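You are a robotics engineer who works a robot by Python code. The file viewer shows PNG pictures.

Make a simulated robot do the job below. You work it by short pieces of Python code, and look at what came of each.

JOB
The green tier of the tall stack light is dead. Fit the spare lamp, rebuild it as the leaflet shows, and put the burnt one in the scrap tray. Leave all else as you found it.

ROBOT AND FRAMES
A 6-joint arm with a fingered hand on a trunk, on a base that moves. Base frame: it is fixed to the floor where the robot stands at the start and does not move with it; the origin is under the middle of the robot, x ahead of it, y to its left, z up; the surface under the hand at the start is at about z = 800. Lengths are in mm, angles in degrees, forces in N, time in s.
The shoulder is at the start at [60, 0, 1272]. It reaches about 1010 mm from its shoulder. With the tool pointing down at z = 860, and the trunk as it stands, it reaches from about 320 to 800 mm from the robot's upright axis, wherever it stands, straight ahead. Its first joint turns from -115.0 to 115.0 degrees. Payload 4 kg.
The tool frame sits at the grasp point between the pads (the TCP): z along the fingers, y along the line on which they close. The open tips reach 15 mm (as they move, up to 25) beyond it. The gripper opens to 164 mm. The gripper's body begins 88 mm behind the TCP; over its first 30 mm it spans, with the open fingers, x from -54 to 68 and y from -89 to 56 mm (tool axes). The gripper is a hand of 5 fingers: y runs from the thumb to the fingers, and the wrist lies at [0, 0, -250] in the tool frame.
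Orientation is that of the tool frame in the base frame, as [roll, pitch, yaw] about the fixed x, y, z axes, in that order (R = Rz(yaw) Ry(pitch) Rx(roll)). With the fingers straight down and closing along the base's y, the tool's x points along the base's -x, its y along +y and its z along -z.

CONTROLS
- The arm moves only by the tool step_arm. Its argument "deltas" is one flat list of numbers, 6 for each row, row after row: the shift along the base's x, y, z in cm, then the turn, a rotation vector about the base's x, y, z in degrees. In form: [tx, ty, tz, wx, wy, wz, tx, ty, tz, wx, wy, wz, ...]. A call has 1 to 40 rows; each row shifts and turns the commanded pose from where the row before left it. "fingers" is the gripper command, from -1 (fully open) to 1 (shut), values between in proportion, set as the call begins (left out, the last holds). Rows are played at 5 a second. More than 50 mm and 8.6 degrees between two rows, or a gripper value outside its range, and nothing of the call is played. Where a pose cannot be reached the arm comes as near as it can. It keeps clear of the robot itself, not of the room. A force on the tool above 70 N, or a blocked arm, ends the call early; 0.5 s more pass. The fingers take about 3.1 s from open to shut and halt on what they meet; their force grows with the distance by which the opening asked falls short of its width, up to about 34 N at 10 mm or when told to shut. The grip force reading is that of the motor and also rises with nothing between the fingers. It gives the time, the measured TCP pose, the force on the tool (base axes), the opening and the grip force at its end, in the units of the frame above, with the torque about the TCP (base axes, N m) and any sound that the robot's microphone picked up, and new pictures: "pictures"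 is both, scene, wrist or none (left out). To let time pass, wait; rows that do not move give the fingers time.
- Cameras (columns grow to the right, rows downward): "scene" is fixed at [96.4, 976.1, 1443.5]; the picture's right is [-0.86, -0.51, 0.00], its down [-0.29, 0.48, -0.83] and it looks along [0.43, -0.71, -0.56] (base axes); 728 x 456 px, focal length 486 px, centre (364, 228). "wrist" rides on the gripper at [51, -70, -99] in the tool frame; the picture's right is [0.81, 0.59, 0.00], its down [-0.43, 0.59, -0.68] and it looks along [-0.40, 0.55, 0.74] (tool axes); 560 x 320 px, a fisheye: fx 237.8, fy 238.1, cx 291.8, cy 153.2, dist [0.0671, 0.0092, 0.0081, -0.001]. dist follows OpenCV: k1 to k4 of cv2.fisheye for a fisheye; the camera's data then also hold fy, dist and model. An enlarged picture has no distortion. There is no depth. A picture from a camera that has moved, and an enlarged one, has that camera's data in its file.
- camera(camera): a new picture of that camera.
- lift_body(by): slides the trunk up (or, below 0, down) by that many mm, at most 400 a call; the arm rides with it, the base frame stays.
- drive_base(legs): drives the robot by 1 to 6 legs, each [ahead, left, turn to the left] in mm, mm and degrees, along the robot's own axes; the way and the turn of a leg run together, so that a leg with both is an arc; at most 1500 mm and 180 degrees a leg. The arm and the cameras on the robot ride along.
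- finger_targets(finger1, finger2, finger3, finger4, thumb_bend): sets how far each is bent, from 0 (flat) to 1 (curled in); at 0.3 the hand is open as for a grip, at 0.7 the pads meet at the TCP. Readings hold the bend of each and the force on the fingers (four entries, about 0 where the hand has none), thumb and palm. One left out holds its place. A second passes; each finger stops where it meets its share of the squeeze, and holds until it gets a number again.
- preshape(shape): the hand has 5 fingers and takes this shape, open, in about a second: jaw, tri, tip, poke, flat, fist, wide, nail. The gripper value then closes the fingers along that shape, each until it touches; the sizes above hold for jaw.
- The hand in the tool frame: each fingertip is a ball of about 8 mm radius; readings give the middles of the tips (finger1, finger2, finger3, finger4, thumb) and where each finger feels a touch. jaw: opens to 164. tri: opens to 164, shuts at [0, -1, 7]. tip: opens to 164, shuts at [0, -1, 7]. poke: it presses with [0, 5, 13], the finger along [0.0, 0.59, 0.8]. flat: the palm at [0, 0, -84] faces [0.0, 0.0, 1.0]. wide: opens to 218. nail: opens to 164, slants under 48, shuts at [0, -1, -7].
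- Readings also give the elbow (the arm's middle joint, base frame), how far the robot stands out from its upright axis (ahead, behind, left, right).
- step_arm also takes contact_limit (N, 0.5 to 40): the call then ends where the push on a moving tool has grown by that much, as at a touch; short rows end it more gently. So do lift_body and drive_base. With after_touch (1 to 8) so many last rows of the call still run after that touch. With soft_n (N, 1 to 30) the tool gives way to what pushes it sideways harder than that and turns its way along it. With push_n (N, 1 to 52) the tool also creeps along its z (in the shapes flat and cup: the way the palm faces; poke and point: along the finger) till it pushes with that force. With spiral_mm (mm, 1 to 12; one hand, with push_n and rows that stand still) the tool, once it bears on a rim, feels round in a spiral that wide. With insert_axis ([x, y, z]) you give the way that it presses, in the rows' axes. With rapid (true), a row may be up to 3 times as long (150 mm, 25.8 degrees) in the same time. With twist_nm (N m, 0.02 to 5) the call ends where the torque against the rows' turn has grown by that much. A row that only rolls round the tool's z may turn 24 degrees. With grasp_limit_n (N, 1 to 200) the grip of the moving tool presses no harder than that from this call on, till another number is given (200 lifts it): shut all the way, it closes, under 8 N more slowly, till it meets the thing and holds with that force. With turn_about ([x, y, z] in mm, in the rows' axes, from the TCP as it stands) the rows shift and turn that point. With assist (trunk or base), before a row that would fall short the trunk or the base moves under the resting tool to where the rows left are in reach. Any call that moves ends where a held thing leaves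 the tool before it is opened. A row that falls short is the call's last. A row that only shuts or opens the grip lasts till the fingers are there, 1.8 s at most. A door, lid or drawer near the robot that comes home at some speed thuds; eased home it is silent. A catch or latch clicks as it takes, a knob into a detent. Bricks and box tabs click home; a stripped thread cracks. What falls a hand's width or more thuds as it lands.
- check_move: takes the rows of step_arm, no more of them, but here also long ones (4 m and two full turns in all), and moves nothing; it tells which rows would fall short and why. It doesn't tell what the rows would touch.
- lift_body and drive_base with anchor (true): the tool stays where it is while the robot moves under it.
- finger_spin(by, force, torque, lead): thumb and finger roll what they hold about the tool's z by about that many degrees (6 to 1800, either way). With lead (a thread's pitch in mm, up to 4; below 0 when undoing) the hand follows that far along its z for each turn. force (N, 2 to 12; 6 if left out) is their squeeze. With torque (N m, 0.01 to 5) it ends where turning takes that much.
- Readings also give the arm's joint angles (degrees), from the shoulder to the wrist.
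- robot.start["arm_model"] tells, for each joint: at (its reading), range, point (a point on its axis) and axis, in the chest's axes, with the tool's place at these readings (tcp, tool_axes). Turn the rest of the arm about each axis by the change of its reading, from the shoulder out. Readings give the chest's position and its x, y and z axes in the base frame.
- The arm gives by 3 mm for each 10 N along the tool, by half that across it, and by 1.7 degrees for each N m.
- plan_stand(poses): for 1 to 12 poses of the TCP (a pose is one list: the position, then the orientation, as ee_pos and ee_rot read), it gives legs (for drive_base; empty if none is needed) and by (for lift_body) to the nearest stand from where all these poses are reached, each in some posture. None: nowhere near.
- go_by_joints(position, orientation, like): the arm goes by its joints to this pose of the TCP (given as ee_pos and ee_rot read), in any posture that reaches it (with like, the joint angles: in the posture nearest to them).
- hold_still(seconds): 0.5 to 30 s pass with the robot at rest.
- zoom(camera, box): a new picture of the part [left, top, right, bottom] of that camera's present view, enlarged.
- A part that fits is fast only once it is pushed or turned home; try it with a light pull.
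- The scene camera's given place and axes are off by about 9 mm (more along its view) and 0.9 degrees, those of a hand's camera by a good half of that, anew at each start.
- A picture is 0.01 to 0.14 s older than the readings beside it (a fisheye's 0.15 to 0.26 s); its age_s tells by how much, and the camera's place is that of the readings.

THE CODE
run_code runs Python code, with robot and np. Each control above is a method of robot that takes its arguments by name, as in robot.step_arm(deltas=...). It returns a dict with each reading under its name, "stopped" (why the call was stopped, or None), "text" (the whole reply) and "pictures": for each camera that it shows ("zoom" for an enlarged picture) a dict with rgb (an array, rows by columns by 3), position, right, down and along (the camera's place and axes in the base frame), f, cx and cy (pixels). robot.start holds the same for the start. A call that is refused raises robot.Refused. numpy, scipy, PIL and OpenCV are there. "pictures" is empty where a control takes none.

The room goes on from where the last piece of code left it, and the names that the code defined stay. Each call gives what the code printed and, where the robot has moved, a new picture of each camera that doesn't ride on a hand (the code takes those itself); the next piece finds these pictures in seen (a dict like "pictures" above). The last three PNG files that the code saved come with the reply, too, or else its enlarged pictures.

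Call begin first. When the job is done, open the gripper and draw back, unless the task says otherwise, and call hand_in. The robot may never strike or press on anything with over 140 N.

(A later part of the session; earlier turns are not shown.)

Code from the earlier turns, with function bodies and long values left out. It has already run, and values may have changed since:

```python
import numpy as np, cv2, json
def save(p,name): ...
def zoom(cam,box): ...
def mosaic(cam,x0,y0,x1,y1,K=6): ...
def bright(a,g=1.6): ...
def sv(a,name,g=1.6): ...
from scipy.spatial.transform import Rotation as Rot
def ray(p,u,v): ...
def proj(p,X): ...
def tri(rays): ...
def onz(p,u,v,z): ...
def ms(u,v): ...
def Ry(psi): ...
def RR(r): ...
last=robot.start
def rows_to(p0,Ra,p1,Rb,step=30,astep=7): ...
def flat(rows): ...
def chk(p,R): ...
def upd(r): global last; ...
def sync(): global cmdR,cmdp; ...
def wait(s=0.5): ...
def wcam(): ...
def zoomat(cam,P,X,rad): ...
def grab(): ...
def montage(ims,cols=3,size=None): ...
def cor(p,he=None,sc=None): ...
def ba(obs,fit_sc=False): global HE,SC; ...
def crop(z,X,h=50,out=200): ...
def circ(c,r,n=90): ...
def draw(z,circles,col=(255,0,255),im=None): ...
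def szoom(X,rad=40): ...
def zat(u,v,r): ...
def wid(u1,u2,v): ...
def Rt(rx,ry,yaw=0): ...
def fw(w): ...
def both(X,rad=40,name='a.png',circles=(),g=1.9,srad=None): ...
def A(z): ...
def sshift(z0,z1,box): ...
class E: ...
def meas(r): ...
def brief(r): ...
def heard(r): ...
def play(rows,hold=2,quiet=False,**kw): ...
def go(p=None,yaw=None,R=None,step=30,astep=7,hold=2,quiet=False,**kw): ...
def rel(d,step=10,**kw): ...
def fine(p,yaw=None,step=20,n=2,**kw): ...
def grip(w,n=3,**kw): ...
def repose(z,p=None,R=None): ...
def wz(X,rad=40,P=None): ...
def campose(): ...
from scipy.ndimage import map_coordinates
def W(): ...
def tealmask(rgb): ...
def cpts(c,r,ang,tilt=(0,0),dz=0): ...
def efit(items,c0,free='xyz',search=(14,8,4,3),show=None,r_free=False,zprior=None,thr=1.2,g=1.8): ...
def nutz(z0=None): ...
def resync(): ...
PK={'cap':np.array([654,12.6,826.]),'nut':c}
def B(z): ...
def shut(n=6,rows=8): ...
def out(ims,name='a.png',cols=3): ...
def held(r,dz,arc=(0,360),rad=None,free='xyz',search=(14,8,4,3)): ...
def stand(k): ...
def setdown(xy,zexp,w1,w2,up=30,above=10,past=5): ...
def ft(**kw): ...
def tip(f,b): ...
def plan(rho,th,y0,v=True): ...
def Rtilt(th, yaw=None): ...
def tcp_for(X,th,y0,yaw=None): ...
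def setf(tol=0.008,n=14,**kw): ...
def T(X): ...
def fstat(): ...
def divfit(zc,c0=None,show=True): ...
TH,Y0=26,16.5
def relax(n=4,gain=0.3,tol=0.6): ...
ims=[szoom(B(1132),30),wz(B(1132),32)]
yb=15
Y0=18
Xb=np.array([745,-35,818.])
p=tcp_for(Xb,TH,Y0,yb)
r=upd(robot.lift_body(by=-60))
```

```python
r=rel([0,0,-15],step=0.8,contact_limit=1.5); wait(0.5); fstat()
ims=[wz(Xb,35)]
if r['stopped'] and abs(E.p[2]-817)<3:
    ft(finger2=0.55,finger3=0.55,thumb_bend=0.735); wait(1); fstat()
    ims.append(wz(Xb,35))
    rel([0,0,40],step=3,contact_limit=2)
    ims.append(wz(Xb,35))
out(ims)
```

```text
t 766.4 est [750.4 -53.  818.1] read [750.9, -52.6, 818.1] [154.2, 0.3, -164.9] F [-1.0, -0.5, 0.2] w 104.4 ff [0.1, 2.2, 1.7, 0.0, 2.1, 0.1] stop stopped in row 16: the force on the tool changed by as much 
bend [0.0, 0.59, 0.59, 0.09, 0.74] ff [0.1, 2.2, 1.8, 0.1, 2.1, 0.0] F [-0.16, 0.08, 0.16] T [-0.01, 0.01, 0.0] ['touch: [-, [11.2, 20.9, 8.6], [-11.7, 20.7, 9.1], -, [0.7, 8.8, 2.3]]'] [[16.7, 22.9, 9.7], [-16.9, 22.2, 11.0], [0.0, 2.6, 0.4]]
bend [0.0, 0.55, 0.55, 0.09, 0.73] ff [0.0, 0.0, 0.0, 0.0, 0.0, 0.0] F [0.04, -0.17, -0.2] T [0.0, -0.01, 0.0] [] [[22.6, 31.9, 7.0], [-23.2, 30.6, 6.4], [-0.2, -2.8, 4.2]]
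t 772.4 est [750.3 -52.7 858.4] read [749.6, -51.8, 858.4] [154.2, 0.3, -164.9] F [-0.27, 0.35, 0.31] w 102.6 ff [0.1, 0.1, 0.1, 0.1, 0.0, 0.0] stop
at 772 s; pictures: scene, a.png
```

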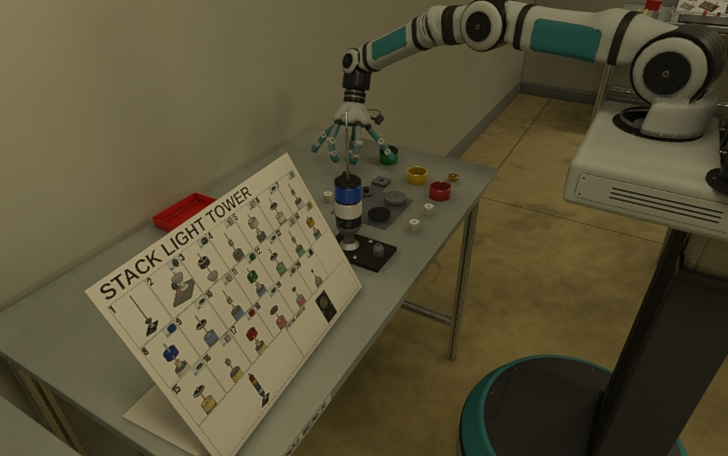

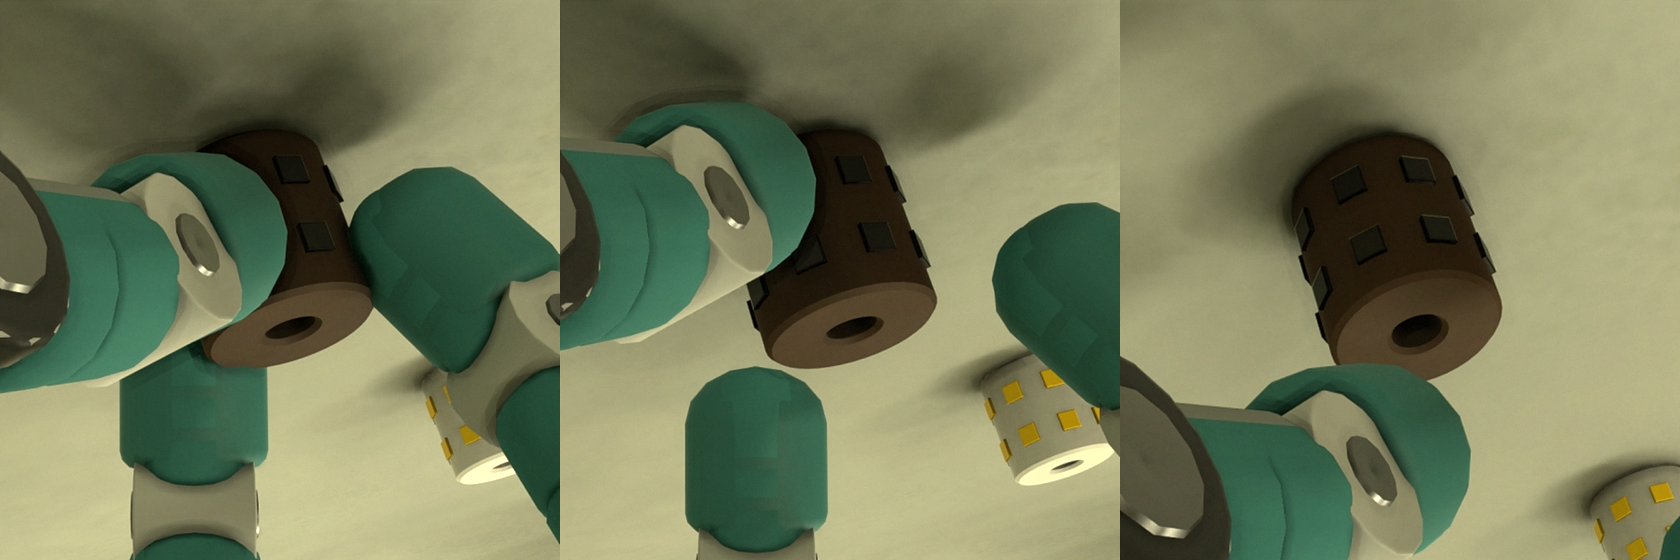

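```python
z=wz(Xb,35); c=efit([(z,[(0,11.5,-100,100)])],[745,-35,823.5],'xy',search=(20,10,5,3)); print('burnt parked',c,efit.info); PK['burnt']=c; ims=efit.ims
ys=-10; Y0=18.5
Xs=np.array([723.2,87.7,819.3])
p=tcp_for(Xs,TH,Y0,ys); print(p,robot.check_move(deltas=flat(rows_to(E.p,E.R,p,Rtilt(TH,ys),1000,60)))['text'])
rel([0,0,30],step=10,quiet=True)
setf(finger2=0.555,finger3=0.555,thumb_bend=0.745)
go(p+[0,0,70],R=Rtilt(TH,ys),step=15,astep=4,quiet=True); W()
go(p+[0,0,42],R=Rtilt(TH,ys),step=8,hold=3)
z=wz(Xs,30); c=efit([(z,[(0,11.5,-110,110),(-22.4,11.5,-70,70)])],[723.2,87.7,823.3],'xyz',search=(14,8,4,3)); print('spare',c,efit.info); ims+=efit.ims
ims.append(szoom(Xs,40))
out(ims)
```

```text
burnt parked [744.58 -34.06 823.5 ] (61, 66)
[719.8   68.43 817.21] every row is in reach
fingertips at the last pose, as now bent (base frame): [[603.0, 51.0, 811.0], [703.0, 104.0, 825.0], [748.0, 95.0, 824.0], [822.0, 14.0, 810.0], [720.0, 68.0, 812.0]]
bend [0.0, 0.55, 0.55, 0.09, 0.74] [[111.9, -36.4, -11.2], [22.6, 31.9, 7.0], [-23.2, 30.6, 6.4], [-109.8, -36.6, -10.5], [-0.2, -0.8, 3.2]] [0.1, 0.1, 0.1, 0.1, 0.0, 0.1]
t 778.6 est [719.9  68.4 859.3] read [720.1, 68.5, 859.6] [154.0, -0.1, 170.3] F [0.42, 0.07, -0.24] w 103.3 ff [0.0, 0.0, 0.0, 0.0, 0.0, 0.0] stop 
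spare [722.35  86.94 823.76] (109, 114)
at 779 s; pictures: scene, a.png
```

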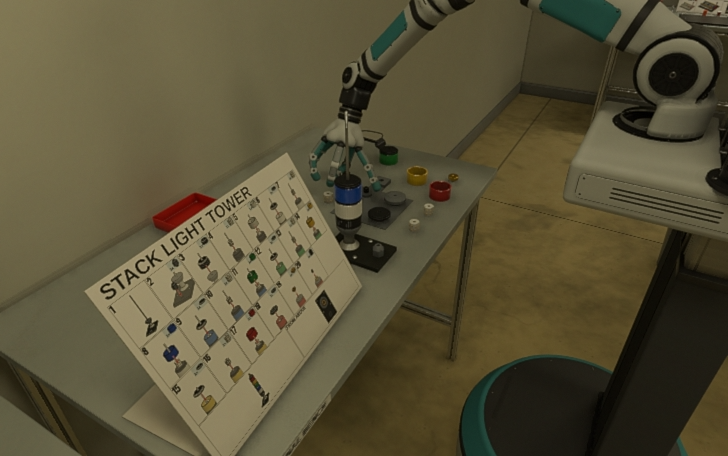

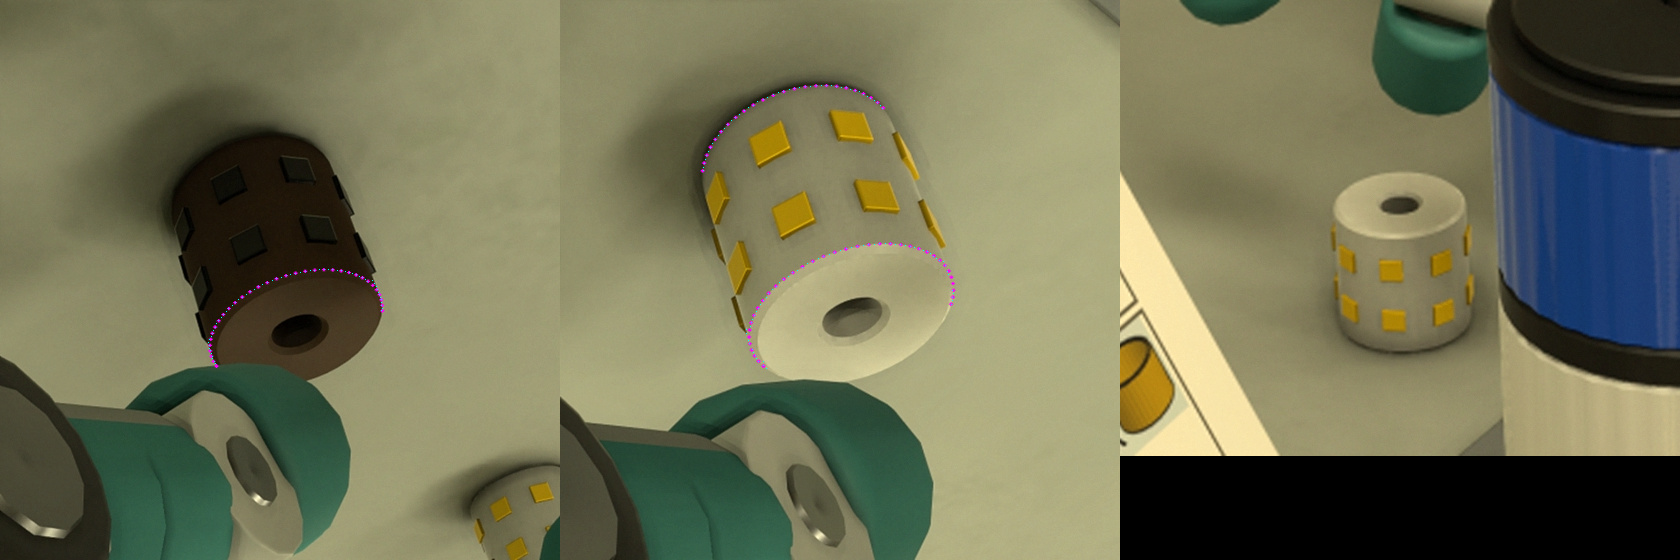

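```python
hd=np.array([np.cos(np.radians(90+ys)),np.sin(np.radians(90+ys))]); c2=c[:2]
r=go([*(c2-20.5*hd),826],R=Rtilt(TH,ys),step=3,contact_limit=1.5); assert not r['stopped']
r=go([*(c2-20.5*hd),818.6],R=Rtilt(TH,ys),step=0.8,contact_limit=1.5)
if r['stopped']: rel([0,0,0.8],step=1)
rel([*(2.1*hd),0],step=1)
ims=[wz(Xs,32)]
ft(finger2=0.578,finger3=0.578); wait(0.6); fstat()
ft(finger2=0.66,finger3=0.66,thumb_bend=0.775); wait(1); fstat()
ims.append(wz(Xs,32)); 
out(ims+[szoom(Xs,40)])
```

```text
t 781.6 est [718.8  66.9 826. ] read [718.9, 68.2, 826.0] [153.6, 0.1, 169.7] F [0.28, 0.01, 0.38] w 103.3 ff [0.1, 0.0, 0.1, 0.1, 0.1, 0.0] stop 
t 784.2 est [718.7  66.8 818.6] read [718.1, 67.3, 818.5] [153.6, 0.1, 169.7] F [-0.56, 0.16, 0.29] w 103.3 ff [0.1, 0.0, 0.0, 0.0, 0.0, 0.0] stop 
t 785.3 est [719.1  69.  818.7] read [719.4, 69.7, 819.9] [153.6, 0.1, 169.7] F [-0.27, 0.06, 0.29] w 103.3 ff [0.0, 0.0, 0.0, 0.0, 0.1, 0.0] stop 
bend [0.0, 0.57, 0.57, 0.09, 0.74] ff [0.0, 0.1, 0.1, 0.0, 0.0, 0.0] F [0.09, -0.1, -0.21] T [-0.01, -0.02, 0.0] [] [[20.4, 28.3, 7.4], [-20.3, 28.3, 7.2], [-0.2, -0.8, 3.2]]
bend [0.0, 0.59, 0.59, 0.09, 0.74] ff [0.0, 1.1, 1.1, 0.0, 0.4, 0.0] F [0.28, 0.18, 1.19] T [0.04, 0.01, 0.0] ['touch: [-, [11.4, 21.0, 8.3], [-12.0, 21.9, 8.2], -, [0.8, 7.6, 4.9]]'] [[16.8, 24.3, 8.6], [-15.8, 23.3, 8.7], [-0.8, 2.5, 1.3]]
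at 789 s; pictures: scene, a.png
```

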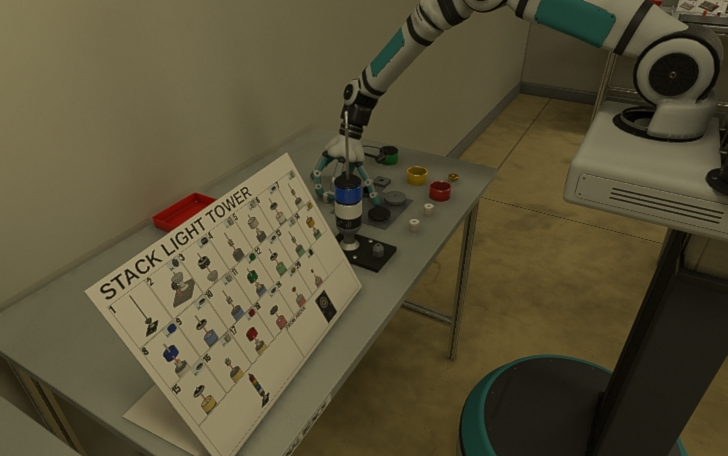

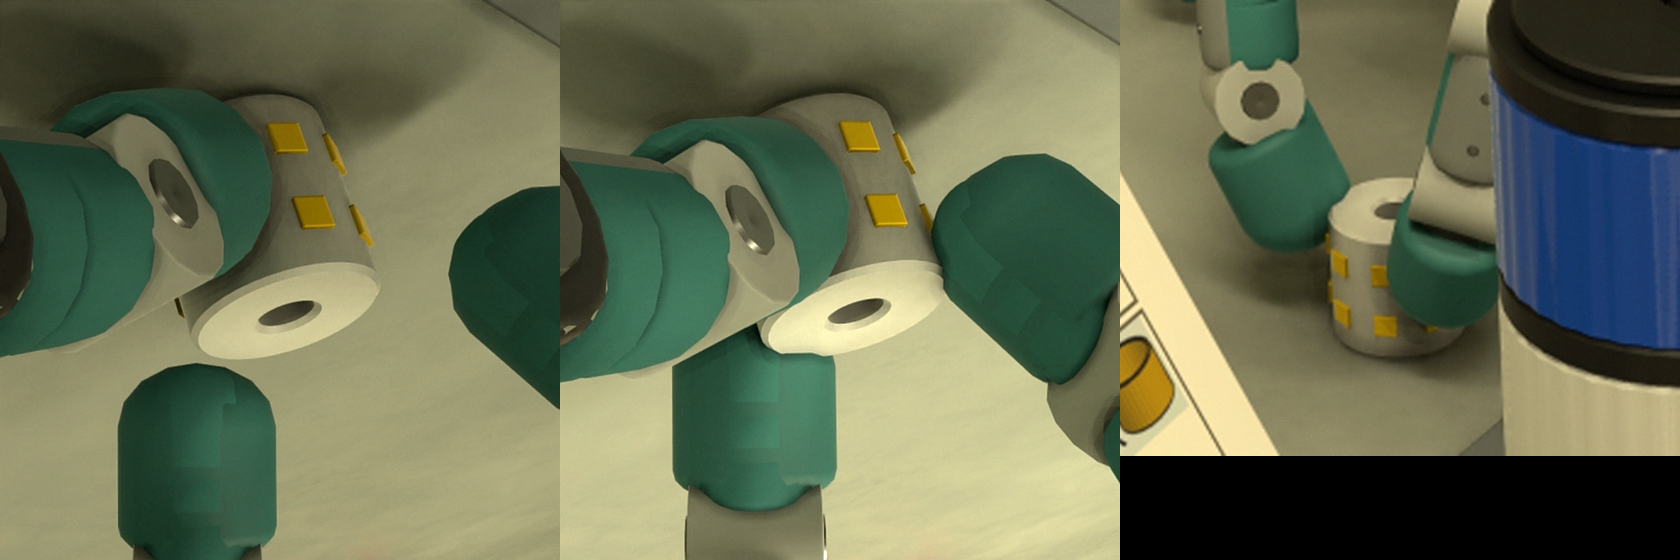

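```python
wait(1); fstat()
ft(finger2=0.66,finger3=0.66); wait(1); fstat()
r=rel([0,0,12],step=1.5,contact_limit=3); wait(1); fstat()
def lampfit(c0,extra=()):
    z=wz(np.array(c0)-[0,0,8],28)
    c=efit([(z,[(0,11.5,10,200),(0.7,3.8,0,360),(-22.4,11.5,-15,75)])]+list(extra),c0,'xyzab'); print('lamp top',c[:3],'rel',c[:3]-E.p,'tilt',c[3:5],efit.info); return c
c=lampfit([722.6,88.3,835.7])
out(efit.ims+[szoom(Xs+[0,0,10],40)])
```

```text
bend [0.0, 0.59, 0.59, 0.09, 0.74] ff [0.1, 1.1, 1.3, 0.0, 0.4, 0.0] F [-0.15, 0.34, 1.79] T [0.04, -0.04, 0.04] ['touch: [-, [11.4, 21.1, 7.9], [-10.4, 22.4, 8.4], -, [1.2, 7.8, 4.4]]'] [[16.8, 24.3, 8.6], [-15.8, 23.3, 8.7], [-0.8, 2.5, 1.3]]
bend [0.0, 0.59, 0.59, 0.09, 0.76] ff [0.0, 1.2, 1.2, 0.0, 0.8, 0.1] F [0.15, -0.24, 1.38] T [0.02, 0.03, -0.02] ['touch: [-, [11.9, 21.2, 9.0], [-10.7, 21.0, 9.0], -, [1.5, 9.6, 2.2]]'] [[16.7, 23.4, 9.8], [-16.6, 22.7, 10.4], [0.3, 3.3, -1.0]]
t 794.1 est [719.   69.2 831.2] read [719.4, 68.9, 829.9] [153.6, 0.1, 169.7] F [0.07, 0.06, 0.31] w 104.3 ff [0.0, 1.2, 1.2, 0.1, 0.8, 0.0] stop 
bend [0.0, 0.59, 0.59, 0.09, 0.76] ff [0.0, 1.2, 1.2, 0.1, 0.8, 0.1] F [0.02, 0.12, 0.06] T [0.05, 0.0, -0.01] ['touch: [-, [10.9, 21.1, 8.8], [-12.1, 21.4, 9.4], -, [0.7, 9.4, 2.1]]'] [[16.7, 23.4, 9.8], [-16.6, 22.7, 10.4], [0.3, 3.3, -1.0]]
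lamp top [721.39  86.64 835.71] rel [ 2.31 17.65  4.49] tilt [ 0.57 -1.17] (74, 78)
at 795 s; pictures: scene, a.png
```

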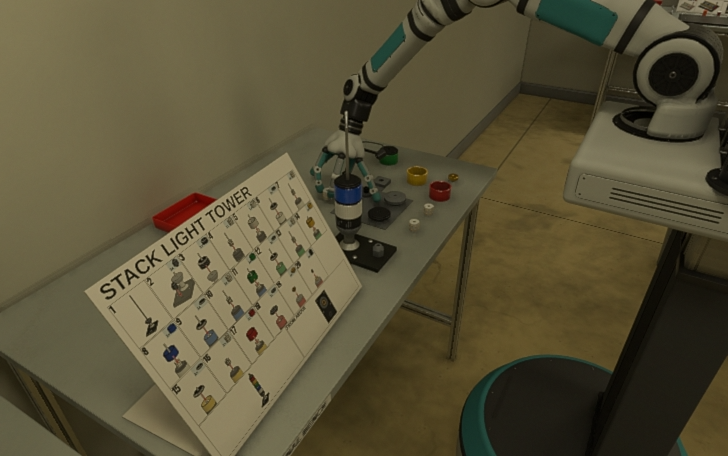

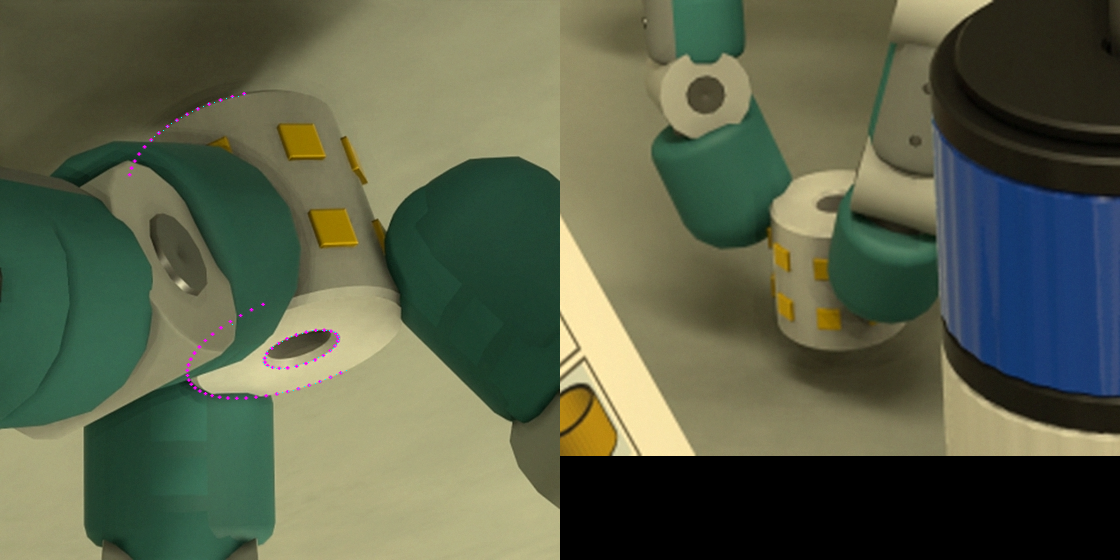

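```python
def lampfit(c0,extra=(),search=(14,8,4,3)):
    z=wz(np.array(c0)-[0,0,8],28)
    c=efit([(z,[(0,11.5,-110,0),(0.3,11.3,-230,-110),(0.7,3.8,0,360),(-22.4,11.5,-75,40)])]+list(extra),c0,'xyzab',search=search); print('lamp top',c[:3],'rel',c[:3]-E.p,'tilt',c[3:5],efit.info); return c
c=lampfit([722,87,835.7]); ims=efit.ims
zs=szoom(Xs+[0,0,10],30)
c=lampfit(c[:3],extra=[(zs,[(0,11.5,-150,-20),(-22.4,11.5,-80,30)])]); ims+=efit.ims
out(ims)
```

```text
lamp top [721.58  86.76 835.78] rel [ 2.5  17.77  4.55] tilt [-0.49 -0.07] (110, 130)
lamp top [722.73  89.24 834.47] rel [ 3.65 20.25  3.24] tilt [0.14 0.86] (125, 191)
at 795 s; pictures: a.png
```

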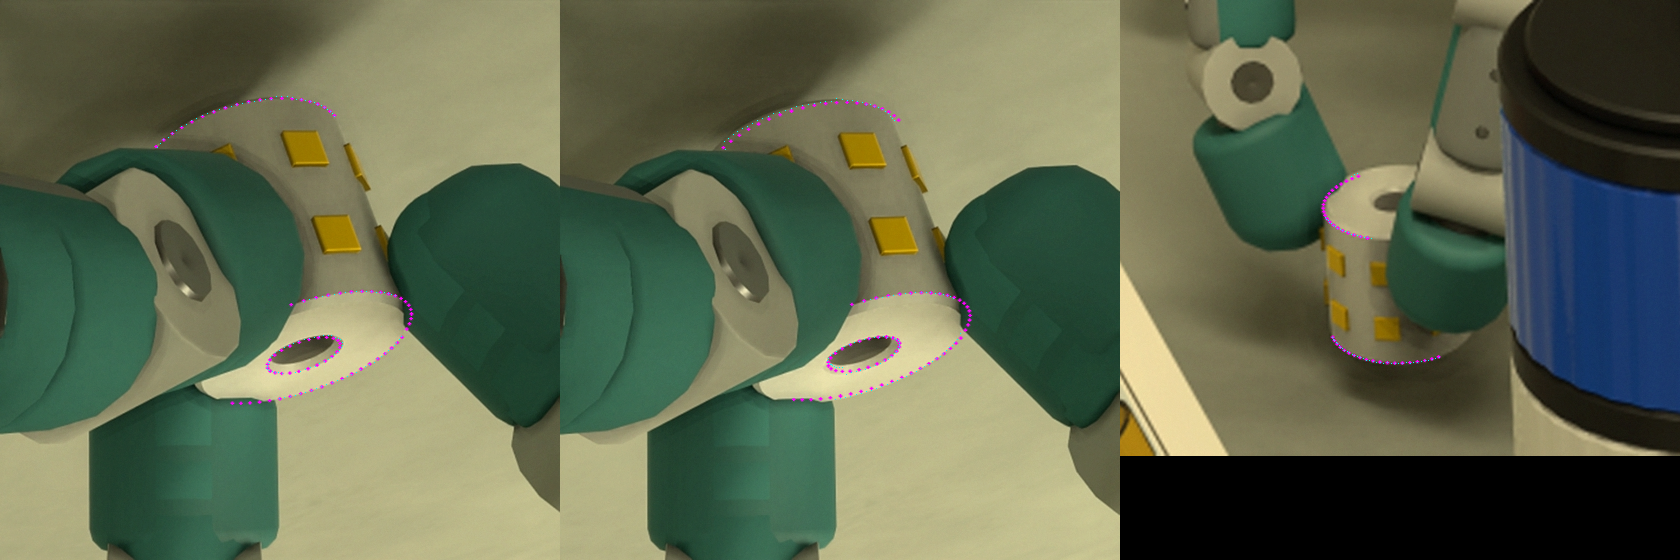

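```python
lt=E.R.T@np.array([2.9,18.6,4.3])   # lamp top centre in the tool frame
rel([0,0,120],step=10,quiet=True)
Rl=Rtilt(TH)
def place_for(X,tl,R): return np.array(X,float)-R@tl
go([640,130,1170],R=Rl,step=15,astep=4,quiet=True); fstat()
AX=np.array([565.8,235.6])
go(place_for(B(1165),lt,Rl),R=Rl,step=10,quiet=True); W()
go(place_for(B(1148),lt,Rl),R=Rl,step=5,hold=3); fstat()
def rodplane(z,z0=1100,z1=1113,r=(2.5,3.2)):
    q=cor(z); d=A(1110)-q['position']; d[2]=0; d/=np.linalg.norm(d); n=np.array([-d[1],d[0],0])
    f=cv2.GaussianBlur(np.sqrt(z['rgb'].astype(np.float32)+4)*16,(0,0),0.8)
    s=np.arange(-7,7.001,0.04); pr=0
    for zz in np.arange(z0,z1,0.25):
        p=proj(q,A(zz)+s[:,None]*n); pr=pr+np.stack([map_coordinates(f[...,k],[p[:,1],p[:,0]],order=1,mode='nearest') for k in range(3)],-1)
    g=np.linalg.norm(np.gradient(pr,axis=0),axis=1); g=np.sqrt(g)
    best=max(((np.interp(c-rr,s,g)+np.interp(c+rr,s,g),c,rr) for c in np.arange(-3,3,0.04) for rr in np.arange(r[0],r[1],0.05)))
    return A(1110)+best[1]*n,best[2]
def lateral(z,Xpart,Xrod):
    q=cor(z); d=Xrod-q['position']; d[2]=0; L=np.linalg.norm(d); d/=L; n=np.array([-d[1],d[0],0]); v=Xpart-q['position']
    return n[:2],(v@n)*L/(v@d)
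def align(zw,zs,Xw,Xs,**kw):
    Rw,r1=rodplane(zw,**kw); Rs,r2=rodplane(zs,**kw)
    n1,e1=lateral(zw,Xw,Rw); n2,e2=lateral(zs,Xs,Rs)
    e=np.linalg.solve(np.array([n1,n2]),[e1,e2]); print('rod',Rw[:2],round(r1,2),Rs[:2],round(r2,2),'lateral',round(e1,2),round(e2,2),'part-rod',e); align.R=(Rw,Rs); return e
def axispt(c,dz): return c[:3]+Rot.from_rotvec([c[3],c[4],0],degrees=True).apply([0,0,dz])
def mark(im,z,X,col=(255,255,0)):
    u,v=proj(cor(z),X); cv2.drawMarker(im,(int(round(u)),int(round(v))),col,cv2.MARKER_CROSS,14,1); return im
def lampalign():
    c0=E.p+E.R@lt
    zw=wz(c0-[0,0,20],34); zs=szoom(c0-[0,0,22],28)
    cw=efit([(zw,[(0,11.5,-110,0),(0.3,11.3,-230,-110),(0.7,3.8,0,360),(-22.4,11.5,-75,40)])],c0,'xyzab'); iw=efit.ims[0]; print('wrist',cw,efit.info)
    cs=efit([(zs,[(-22.6,11.4,-90,90)])],c0,'xyz',zprior=(cw[2],0.3)); is_=efit.ims[0]; print('scene',cs,efit.info)
    e=align(zw,zs,axispt(cw,-23),cs+[0,0,-23])
    mark(iw,zw,align.R[0]); mark(is_,zs,align.R[1]); mark(iw,zw,axispt(cw,-23)); mark(is_,zs,cs+[0,0,-23])
    return e,cw,[iw,is_]
e,cw,ims=lampalign(); out(ims)
```

```text
bend [0.0, 0.59, 0.59, 0.09, 0.76] ff [0.1, 1.2, 1.0, 0.0, 0.8, 0.0] F [-0.19, 0.46, -0.12] T [0.01, 0.04, -0.03] ['touch: [-, [11.4, 21.0, 9.0], [-11.7, 21.3, 9.4], -, [0.7, 9.3, 2.6]]'] [[16.7, 23.4, 9.8], [-16.6, 22.7, 10.4], [0.3, 3.3, -1.0]]
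t 806.8 est [ 554.7  220.4 1143.7] read [555.0, 220.2, 1143.5] [154.1, 0.1, 141.8] F [0.05, -0.13, -0.1] w 104.3 ff [0.0, 1.2, 1.1, 0.0, 0.7, 0.0] stop 
bend [0.0, 0.59, 0.59, 0.09, 0.76] ff [0.0, 1.2, 1.1, 0.0, 0.7, 0.0] F [0.05, -0.13, -0.1] T [0.0, 0.04, -0.03] ['touch: [-, [10.9, 21.0, 8.7], [-12.0, 20.9, 8.7], -, [0.8, 9.8, 3.2]]'] [[16.7, 23.4, 9.8], [-16.6, 22.7, 10.4], [0.3, 3.3, -1.0]]
wrist [ 565.12  234.95 1148.42   -0.89    0.54    0.  ] (116, 130)
scene [ 567.6   237.31 1148.41] (52, 65)
rod [566.3  236.57] 3.0 [566.58 236.17] 2.85 lateral -1.01 1.47 part-rod [ 1.82 -0.1 ]
at 807 s; pictures: scene, a.png
```

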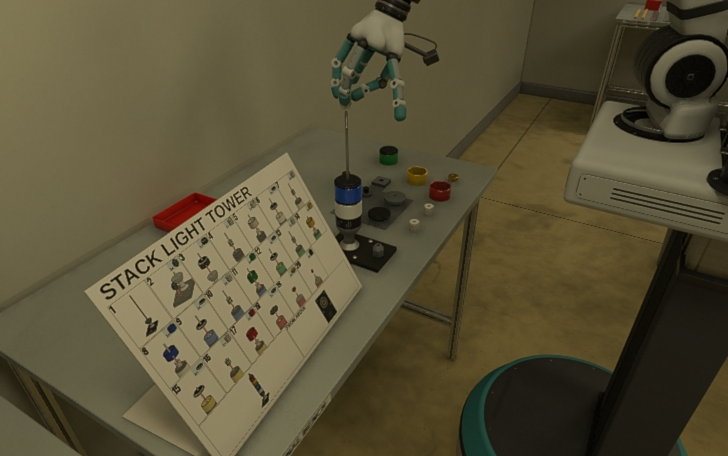

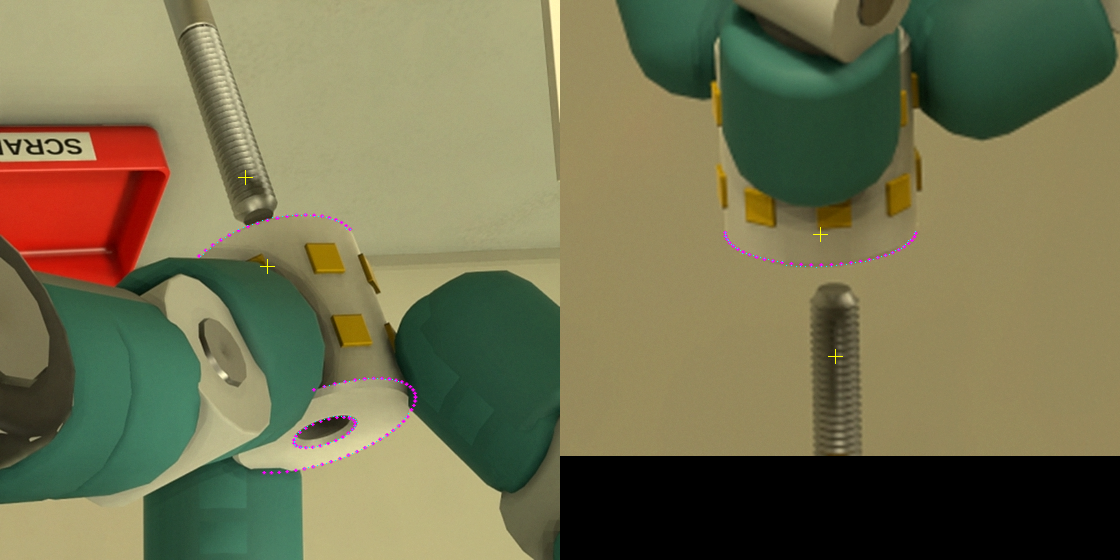

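```python
rel([-e[0],-e[1],-2],hold=3)
e,cw,ims=lampalign()
if np.linalg.norm(e)>0.35: rel([-e[0],-e[1],0],hold=3); e,cw,ims=lampalign()
assert np.linalg.norm(e)<0.6
r=rel([0,0,-14],step=0.8,contact_limit=1.2); fstat()
ims+=[wz(B(1120),34),szoom(B(1118),28)]
out(ims,cols=2)
```

```text
t 807.7 est [ 553.2  220.5 1141.9] read [554.6, 220.2, 1141.8] [154.1, 0.1, 141.8] F [0.26, 0.2, 0.04] w 104.3 ff [0.0, 1.2, 1.2, 0.0, 0.6, 0.0] stop 
wrist [ 563.63  234.68 1146.57   -0.78    0.49    0.  ] (118, 130)
scene [ 565.1   237.81 1146.56] (49, 64)
rod [566.6  236.05] 2.95 [566.58 236.17] 2.85 lateral 0.13 -0.36 part-rod [-0.38 -0.07]
t 808.6 est [ 553.8  220.4 1142. ] read [554.6, 220.2, 1141.9] [154.1, 0.1, 141.8] F [-0.33, 0.13, 0.27] w 104.3 ff [0.1, 1.3, 1.1, 0.0, 0.7, 0.0] stop 
wrist [ 563.92  234.74 1146.61   -0.84    0.61    0.  ] (120, 131)
scene [ 565.14  237.86 1146.6 ] (46, 64)
rod [566.64 235.98] 2.95 [566.58 236.17] 2.85 lateral 0.12 -0.3 part-rod [-0.32 -0.04]
t 812.8 est [ 553.8  220.5 1127.9] read [553.7, 221.3, 1127.0] [154.1, 0.1, 141.8] F [-0.06, -0.17, -0.11] w 104.3 ff [0.0, 1.1, 1.2, 0.1, 0.7, 0.1] stop 
bend [0.0, 0.59, 0.59, 0.09, 0.76] ff [0.0, 1.1, 1.2, 0.1, 0.7, 0.1] F [-0.06, -0.17, -0.11] T [0.01, -0.01, 0.02] ['touch: [-, [11.4, 20.9, 9.1], [-11.4, 21.3, 8.4], -, [0.8, 9.2, 3.2]]'] [[16.7, 23.4, 9.8], [-16.6, 22.7, 10.4], [0.3, 3.3, -1.0]]
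at 813 s; pictures: scene, a.png
```

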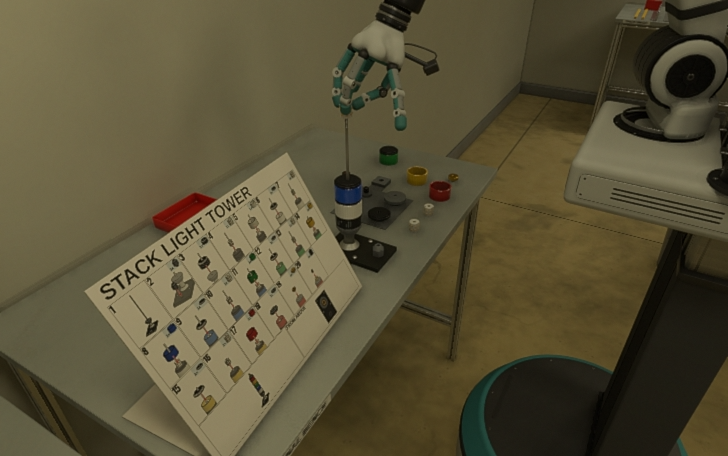

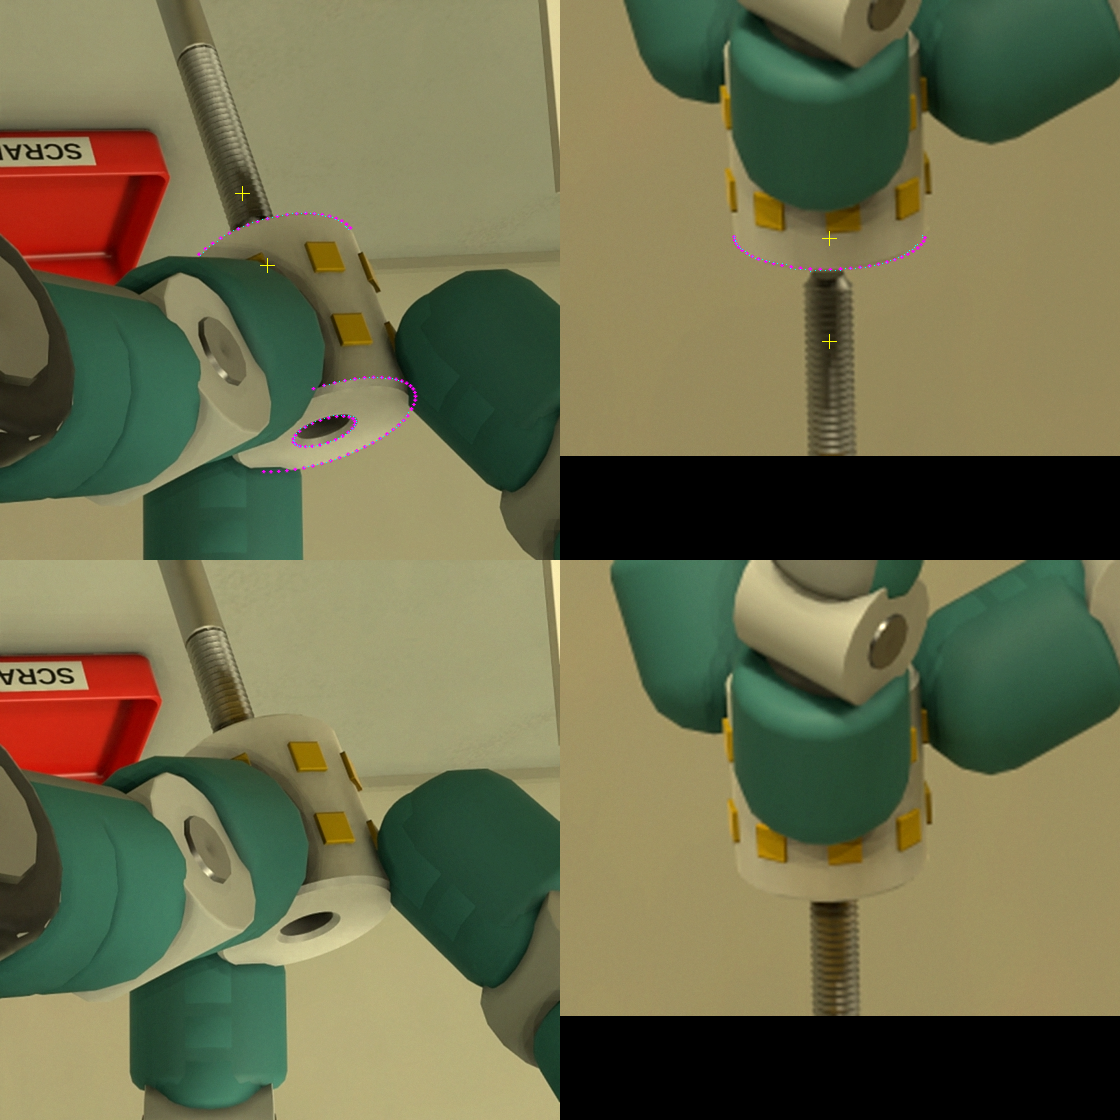

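```python
for zt_,st in [(1100,2),(1050,3),(1003,3)]:
    r=rel([0,0,zt_-E.p[2]],step=st,contact_limit=1.5); fstat()
    if r['stopped']: break
if not r['stopped']:
    r=rel([0,0,-12],step=0.7,contact_limit=1.2); wait(0.5); fstat()
out([wz(B(990),34),szoom(B(990),30),szoom(B(1100),45)])
```

```text
t 816.2 est [ 553.6  220.5 1099.9] read [553.6, 220.8, 1098.8] [154.1, 0.1, 141.8] F [0.49, 0.1, 0.46] w 104.2 ff [0.1, 1.2, 1.3, 0.0, 0.8, 0.0] stop 
bend [0.0, 0.59, 0.59, 0.09, 0.76] ff [0.1, 1.2, 1.3, 0.0, 0.8, 0.0] F [0.49, 0.1, 0.46] T [-0.04, 0.01, 0.02] ['touch: [-, [10.7, 21.0, 8.8], [-10.4, 21.6, 9.3], -, [1.7, 8.8, 3.1]]'] [[16.7, 23.4, 9.8], [-16.6, 22.7, 10.4], [0.3, 3.3, -1.0]]
t 818.7 est [ 553.6  220.5 1075.4] read [553.0, 222.3, 1075.4] [154.1, 0.1, 141.8] F [-0.8, -1.4, 0.3] w 104.2 ff [0.0, 0.9, 1.5, 0.1, 1.4, 0.0] stop stopped in row 10: the force on the tool changed by as much 
bend [0.0, 0.59, 0.59, 0.09, 0.75] ff [0.0, 0.9, 1.5, 0.1, 1.4, 0.0] F [-0.8, -1.4, 0.3] T [-0.01, 0.0, -0.01] ['touch: [-, [10.9, 20.5, 8.7], [-11.3, 20.7, 9.2], -, [0.3, 8.3, 4.4]]'] [[16.7, 23.4, 9.8], [-16.6, 22.7, 10.4], [0.0, 2.2, 1.0]]
at 819 s; pictures: scene, a.png
```

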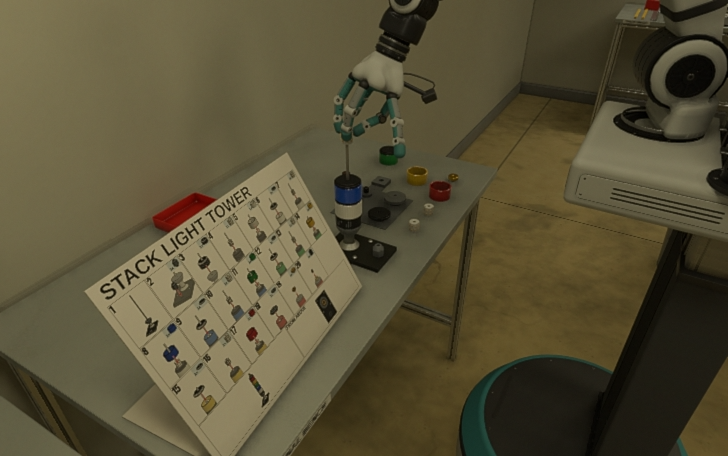

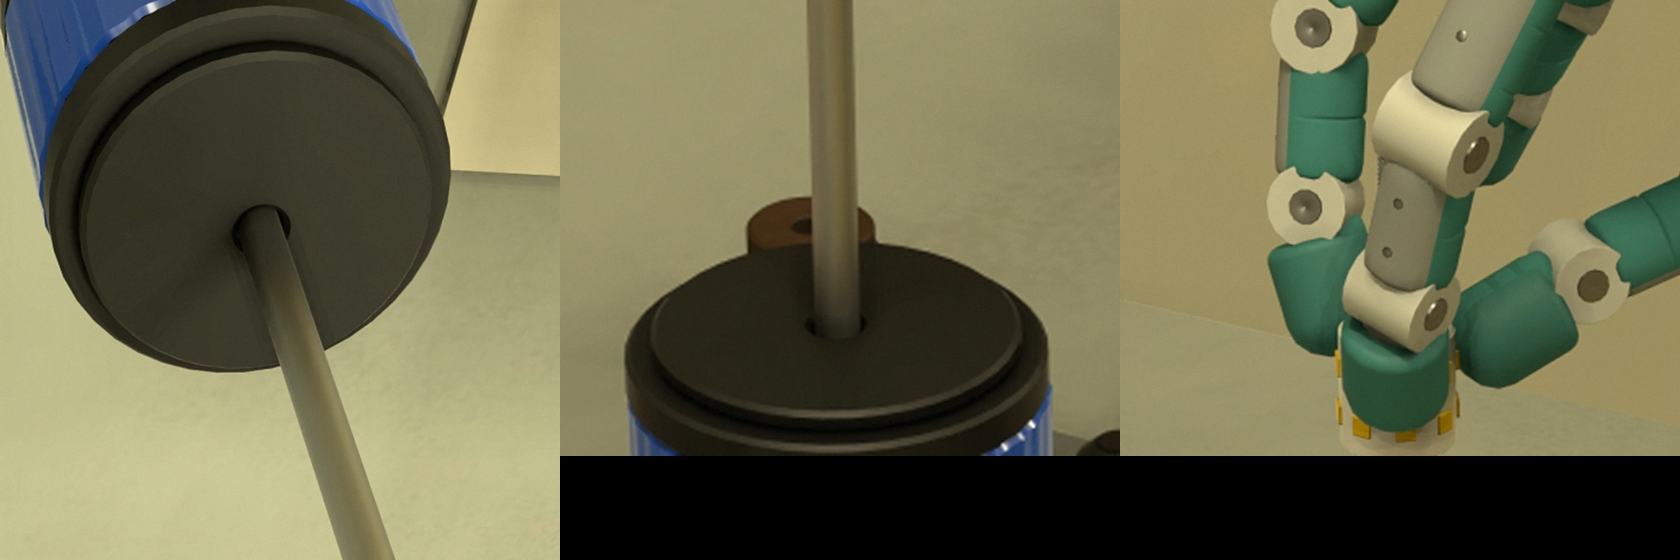

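```python
def slide(zt,step=2,cl=1.5,tries=6,gain=0.3):
    for i in range(tries):
        dz=zt-E.p[2]
        if abs(dz)<0.3: return True
        n=min(abs(dz),step*36); r=rel([0,0,np.sign(dz)*n],step=step,contact_limit=cl,quiet=True)
        if r['stopped']:
            wait(0.6); F=np.array(last['mean force']); print('stop at',round(E.p[2],1),F)
            if 'force' not in r['stopped'] or abs(F[2])>1.2+0.6*np.hypot(*F[:2]): return False
            relax(gain=gain)
    return abs(zt-E.p[2])<0.8
relax()
ok=slide(1003); fstat(); print(ok,E.p)
if ok:
    r=rel([0,0,-12],step=0.7,contact_limit=1.2); wait(0.5); fstat()
out([wz(B(990),34),szoom(B(990),30),szoom(B(1100),45)])
```

```text
bend [0.0, 0.59, 0.59, 0.09, 0.75] ff [0.0, 1.4, 0.8, 0.1, 0.9, 0.1] F [-0.46, 0.18, -0.04] T [0.0, 0.0, 0.02] ['touch: [-, [11.7, 19.8, 9.7], [-10.4, 20.7, 9.4], -, [1.1, 7.8, 3.7]]'] [[17.2, 21.5, 10.9], [-17.9, 21.9, 9.3], [-0.5, 1.1, 1.2]]
bend [0.0, 0.59, 0.59, 0.09, 0.76] ff [0.0, 1.3, 1.2, 0.0, 0.5, 0.0] F [-0.06, -0.13, -0.02] T [0.02, -0.02, -0.01] ['touch: [-, [12.0, 19.0, 10.4], [-11.1, 21.5, 9.9], -, [2.3, 7.8, 4.1]]'] [[17.2, 21.5, 10.9], [-17.9, 21.9, 9.3], [-0.5, 1.1, 1.2]]
True [ 553.78  220.45 1002.87]
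t 832.3 est [553.8 220.5 994.2] read [554.0, 220.5, 994.2] [154.1, 0.1, 141.8] F [0.7, 0.2, 1.6] w 104.0 ff [0.0, 1.4, 1.4, 0.0, 0.5, 0.1] stop stopped in row 13: the force on the tool changed by as much 
bend [0.0, 0.59, 0.59, 0.09, 0.76] ff [0.0, 1.3, 1.4, 0.0, 0.5, 0.0] F [0.93, 0.13, 1.18] T [0.05, -0.02, 0.02] ['touch: [-, [10.8, 20.6, 9.9], [-10.5, 21.5, 9.4], -, [1.9, 7.5, 4.1]]'] [[17.2, 21.5, 10.9], [-17.9, 21.9, 9.3], [-0.5, 1.1, 1.2]]
at 833 s; pictures: scene, a.png
```

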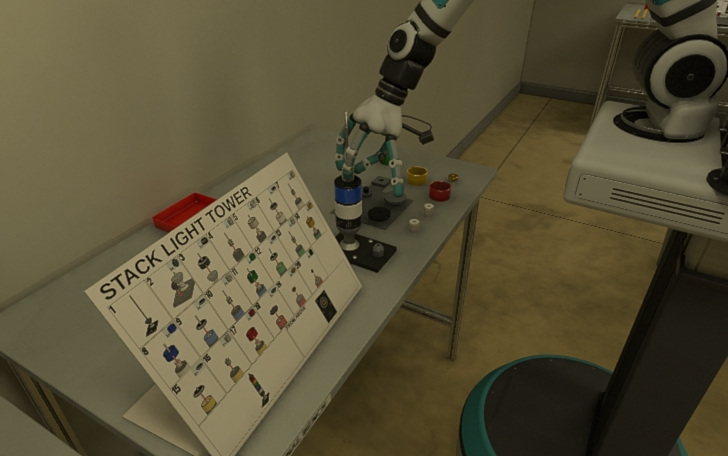

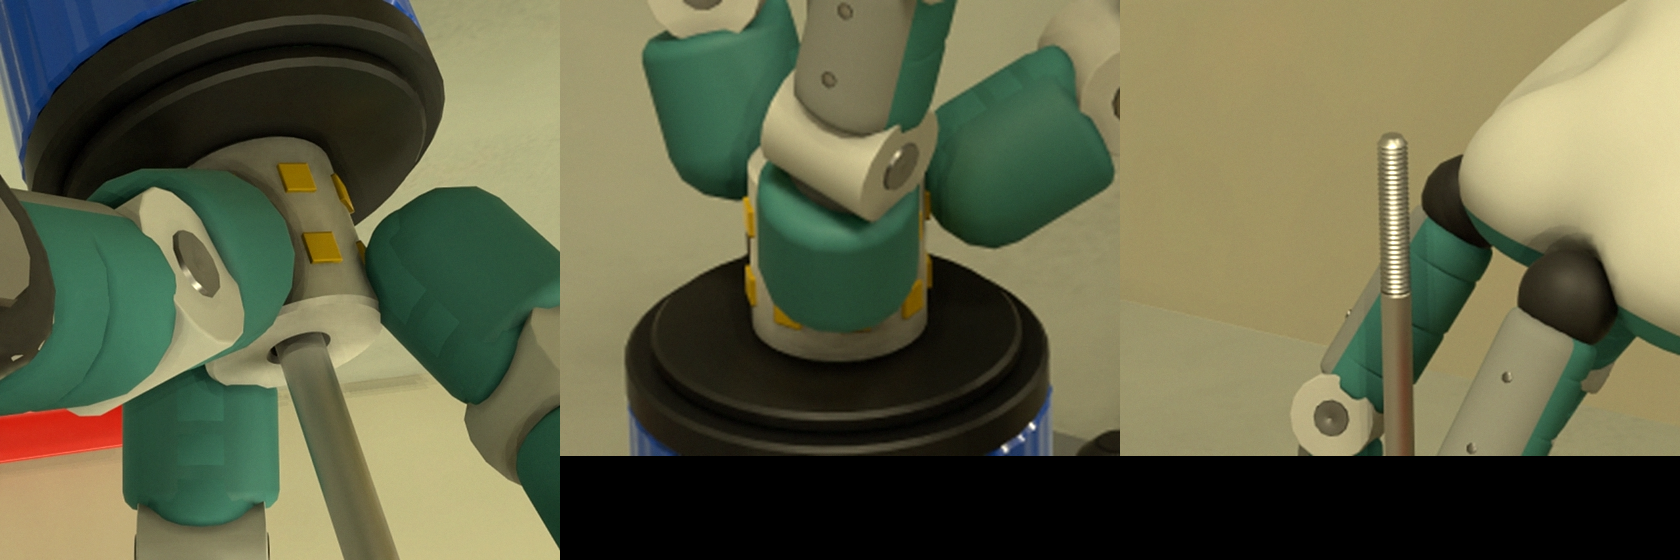

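```python
ft(finger2=0.55,finger3=0.55,thumb_bend=0.725); wait(1); fstat()
r=rel([0,0,40],step=3,contact_limit=2); assert not r['stopped']
zs=szoom(B(990),30); ims=[draw(zs,[(A(976),11.5),(A(999.8),11.5)],im=bright(zs['rgb'],2))]
r=rel([0,0,125],step=8,contact_limit=2); assert not r['stopped']
TH,Y0=18.5,36.5
Rg=Rtilt(TH)
go(E.p+[40,-170,0],R=Rg,quiet=True)
setf(finger2=0.43,finger3=0.43,thumb_bend=0.74)
Xg=np.array([698.5,-195.3,822.])
go(T(Xg+[0,0,120]),R=Rg,quiet=True); W()
go(T(Xg+[0,0,45]),R=Rg,step=10,hold=3)
c=divfit(0,[698,-196,837.5]); ims+=efit.ims
zs=szoom(Xg,40); cs=efit([(zs,[(0,28,-90,90),(36.5,28,-90,-60),(36.5,28,60,90)])],[698.5,-195.3,800.5],'xyz',zprior=(800.5,0.5)); print(cs,efit.info); ims+=efit.ims
out(ims)
```

```text
bend [0.0, 0.54, 0.54, 0.09, 0.72] ff [0.0, 0.0, 0.1, 0.1, 0.0, 0.0] F [-0.45, -0.21, -0.06] T [0.0, 0.02, 0.04] [] [[23.5, 33.7, 7.8], [-23.3, 31.3, 7.1], [0.4, -4.1, 4.5]]
t 838.4 est [ 553.6  220.3 1036. ] read [553.3, 220.0, 1036.5] [154.1, 0.1, 141.8] F [-0.11, 0.14, -0.61] w 102.5 ff [0.0, 0.1, 0.0, 0.1, 0.0, 0.1] stop 
t 843.9 est [ 553.7  220.3 1161.2] read [554.1, 220.3, 1161.8] [154.1, 0.1, 141.8] F [0.35, 0.23, 0.37] w 102.5 ff [0.0, 0.0, 0.0, 0.1, 0.0, 0.1] stop 
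bend [0.0, 0.44, 0.43, 0.09, 0.74] [[111.9, -36.4, -11.2], [36.0, 50.0, 7.8], [-36.5, 50.9, 7.1], [-109.8, -36.6, -10.5], [0.6, -0.8, 3.0]] [0.0, 0.0, 0.0, 0.1, 0.0, 0.0]
t 853.6 est [ 675.9 -223.9  862.1] read [675.8, -222.8, 862.9] [161.3, 0.0, 141.8] F [-0.07, 0.08, 0.12] w 103.2 ff [0.0, 0.0, 0.0, 0.1, 0.0, 0.0] stop 
div [ 698.95 -196.81  837.34   -0.16    0.56    0.  ] (81, 82)
[ 700.08 -197.67  800.5 ] (75, 88)
at 854 s; pictures: scene, a.png
```

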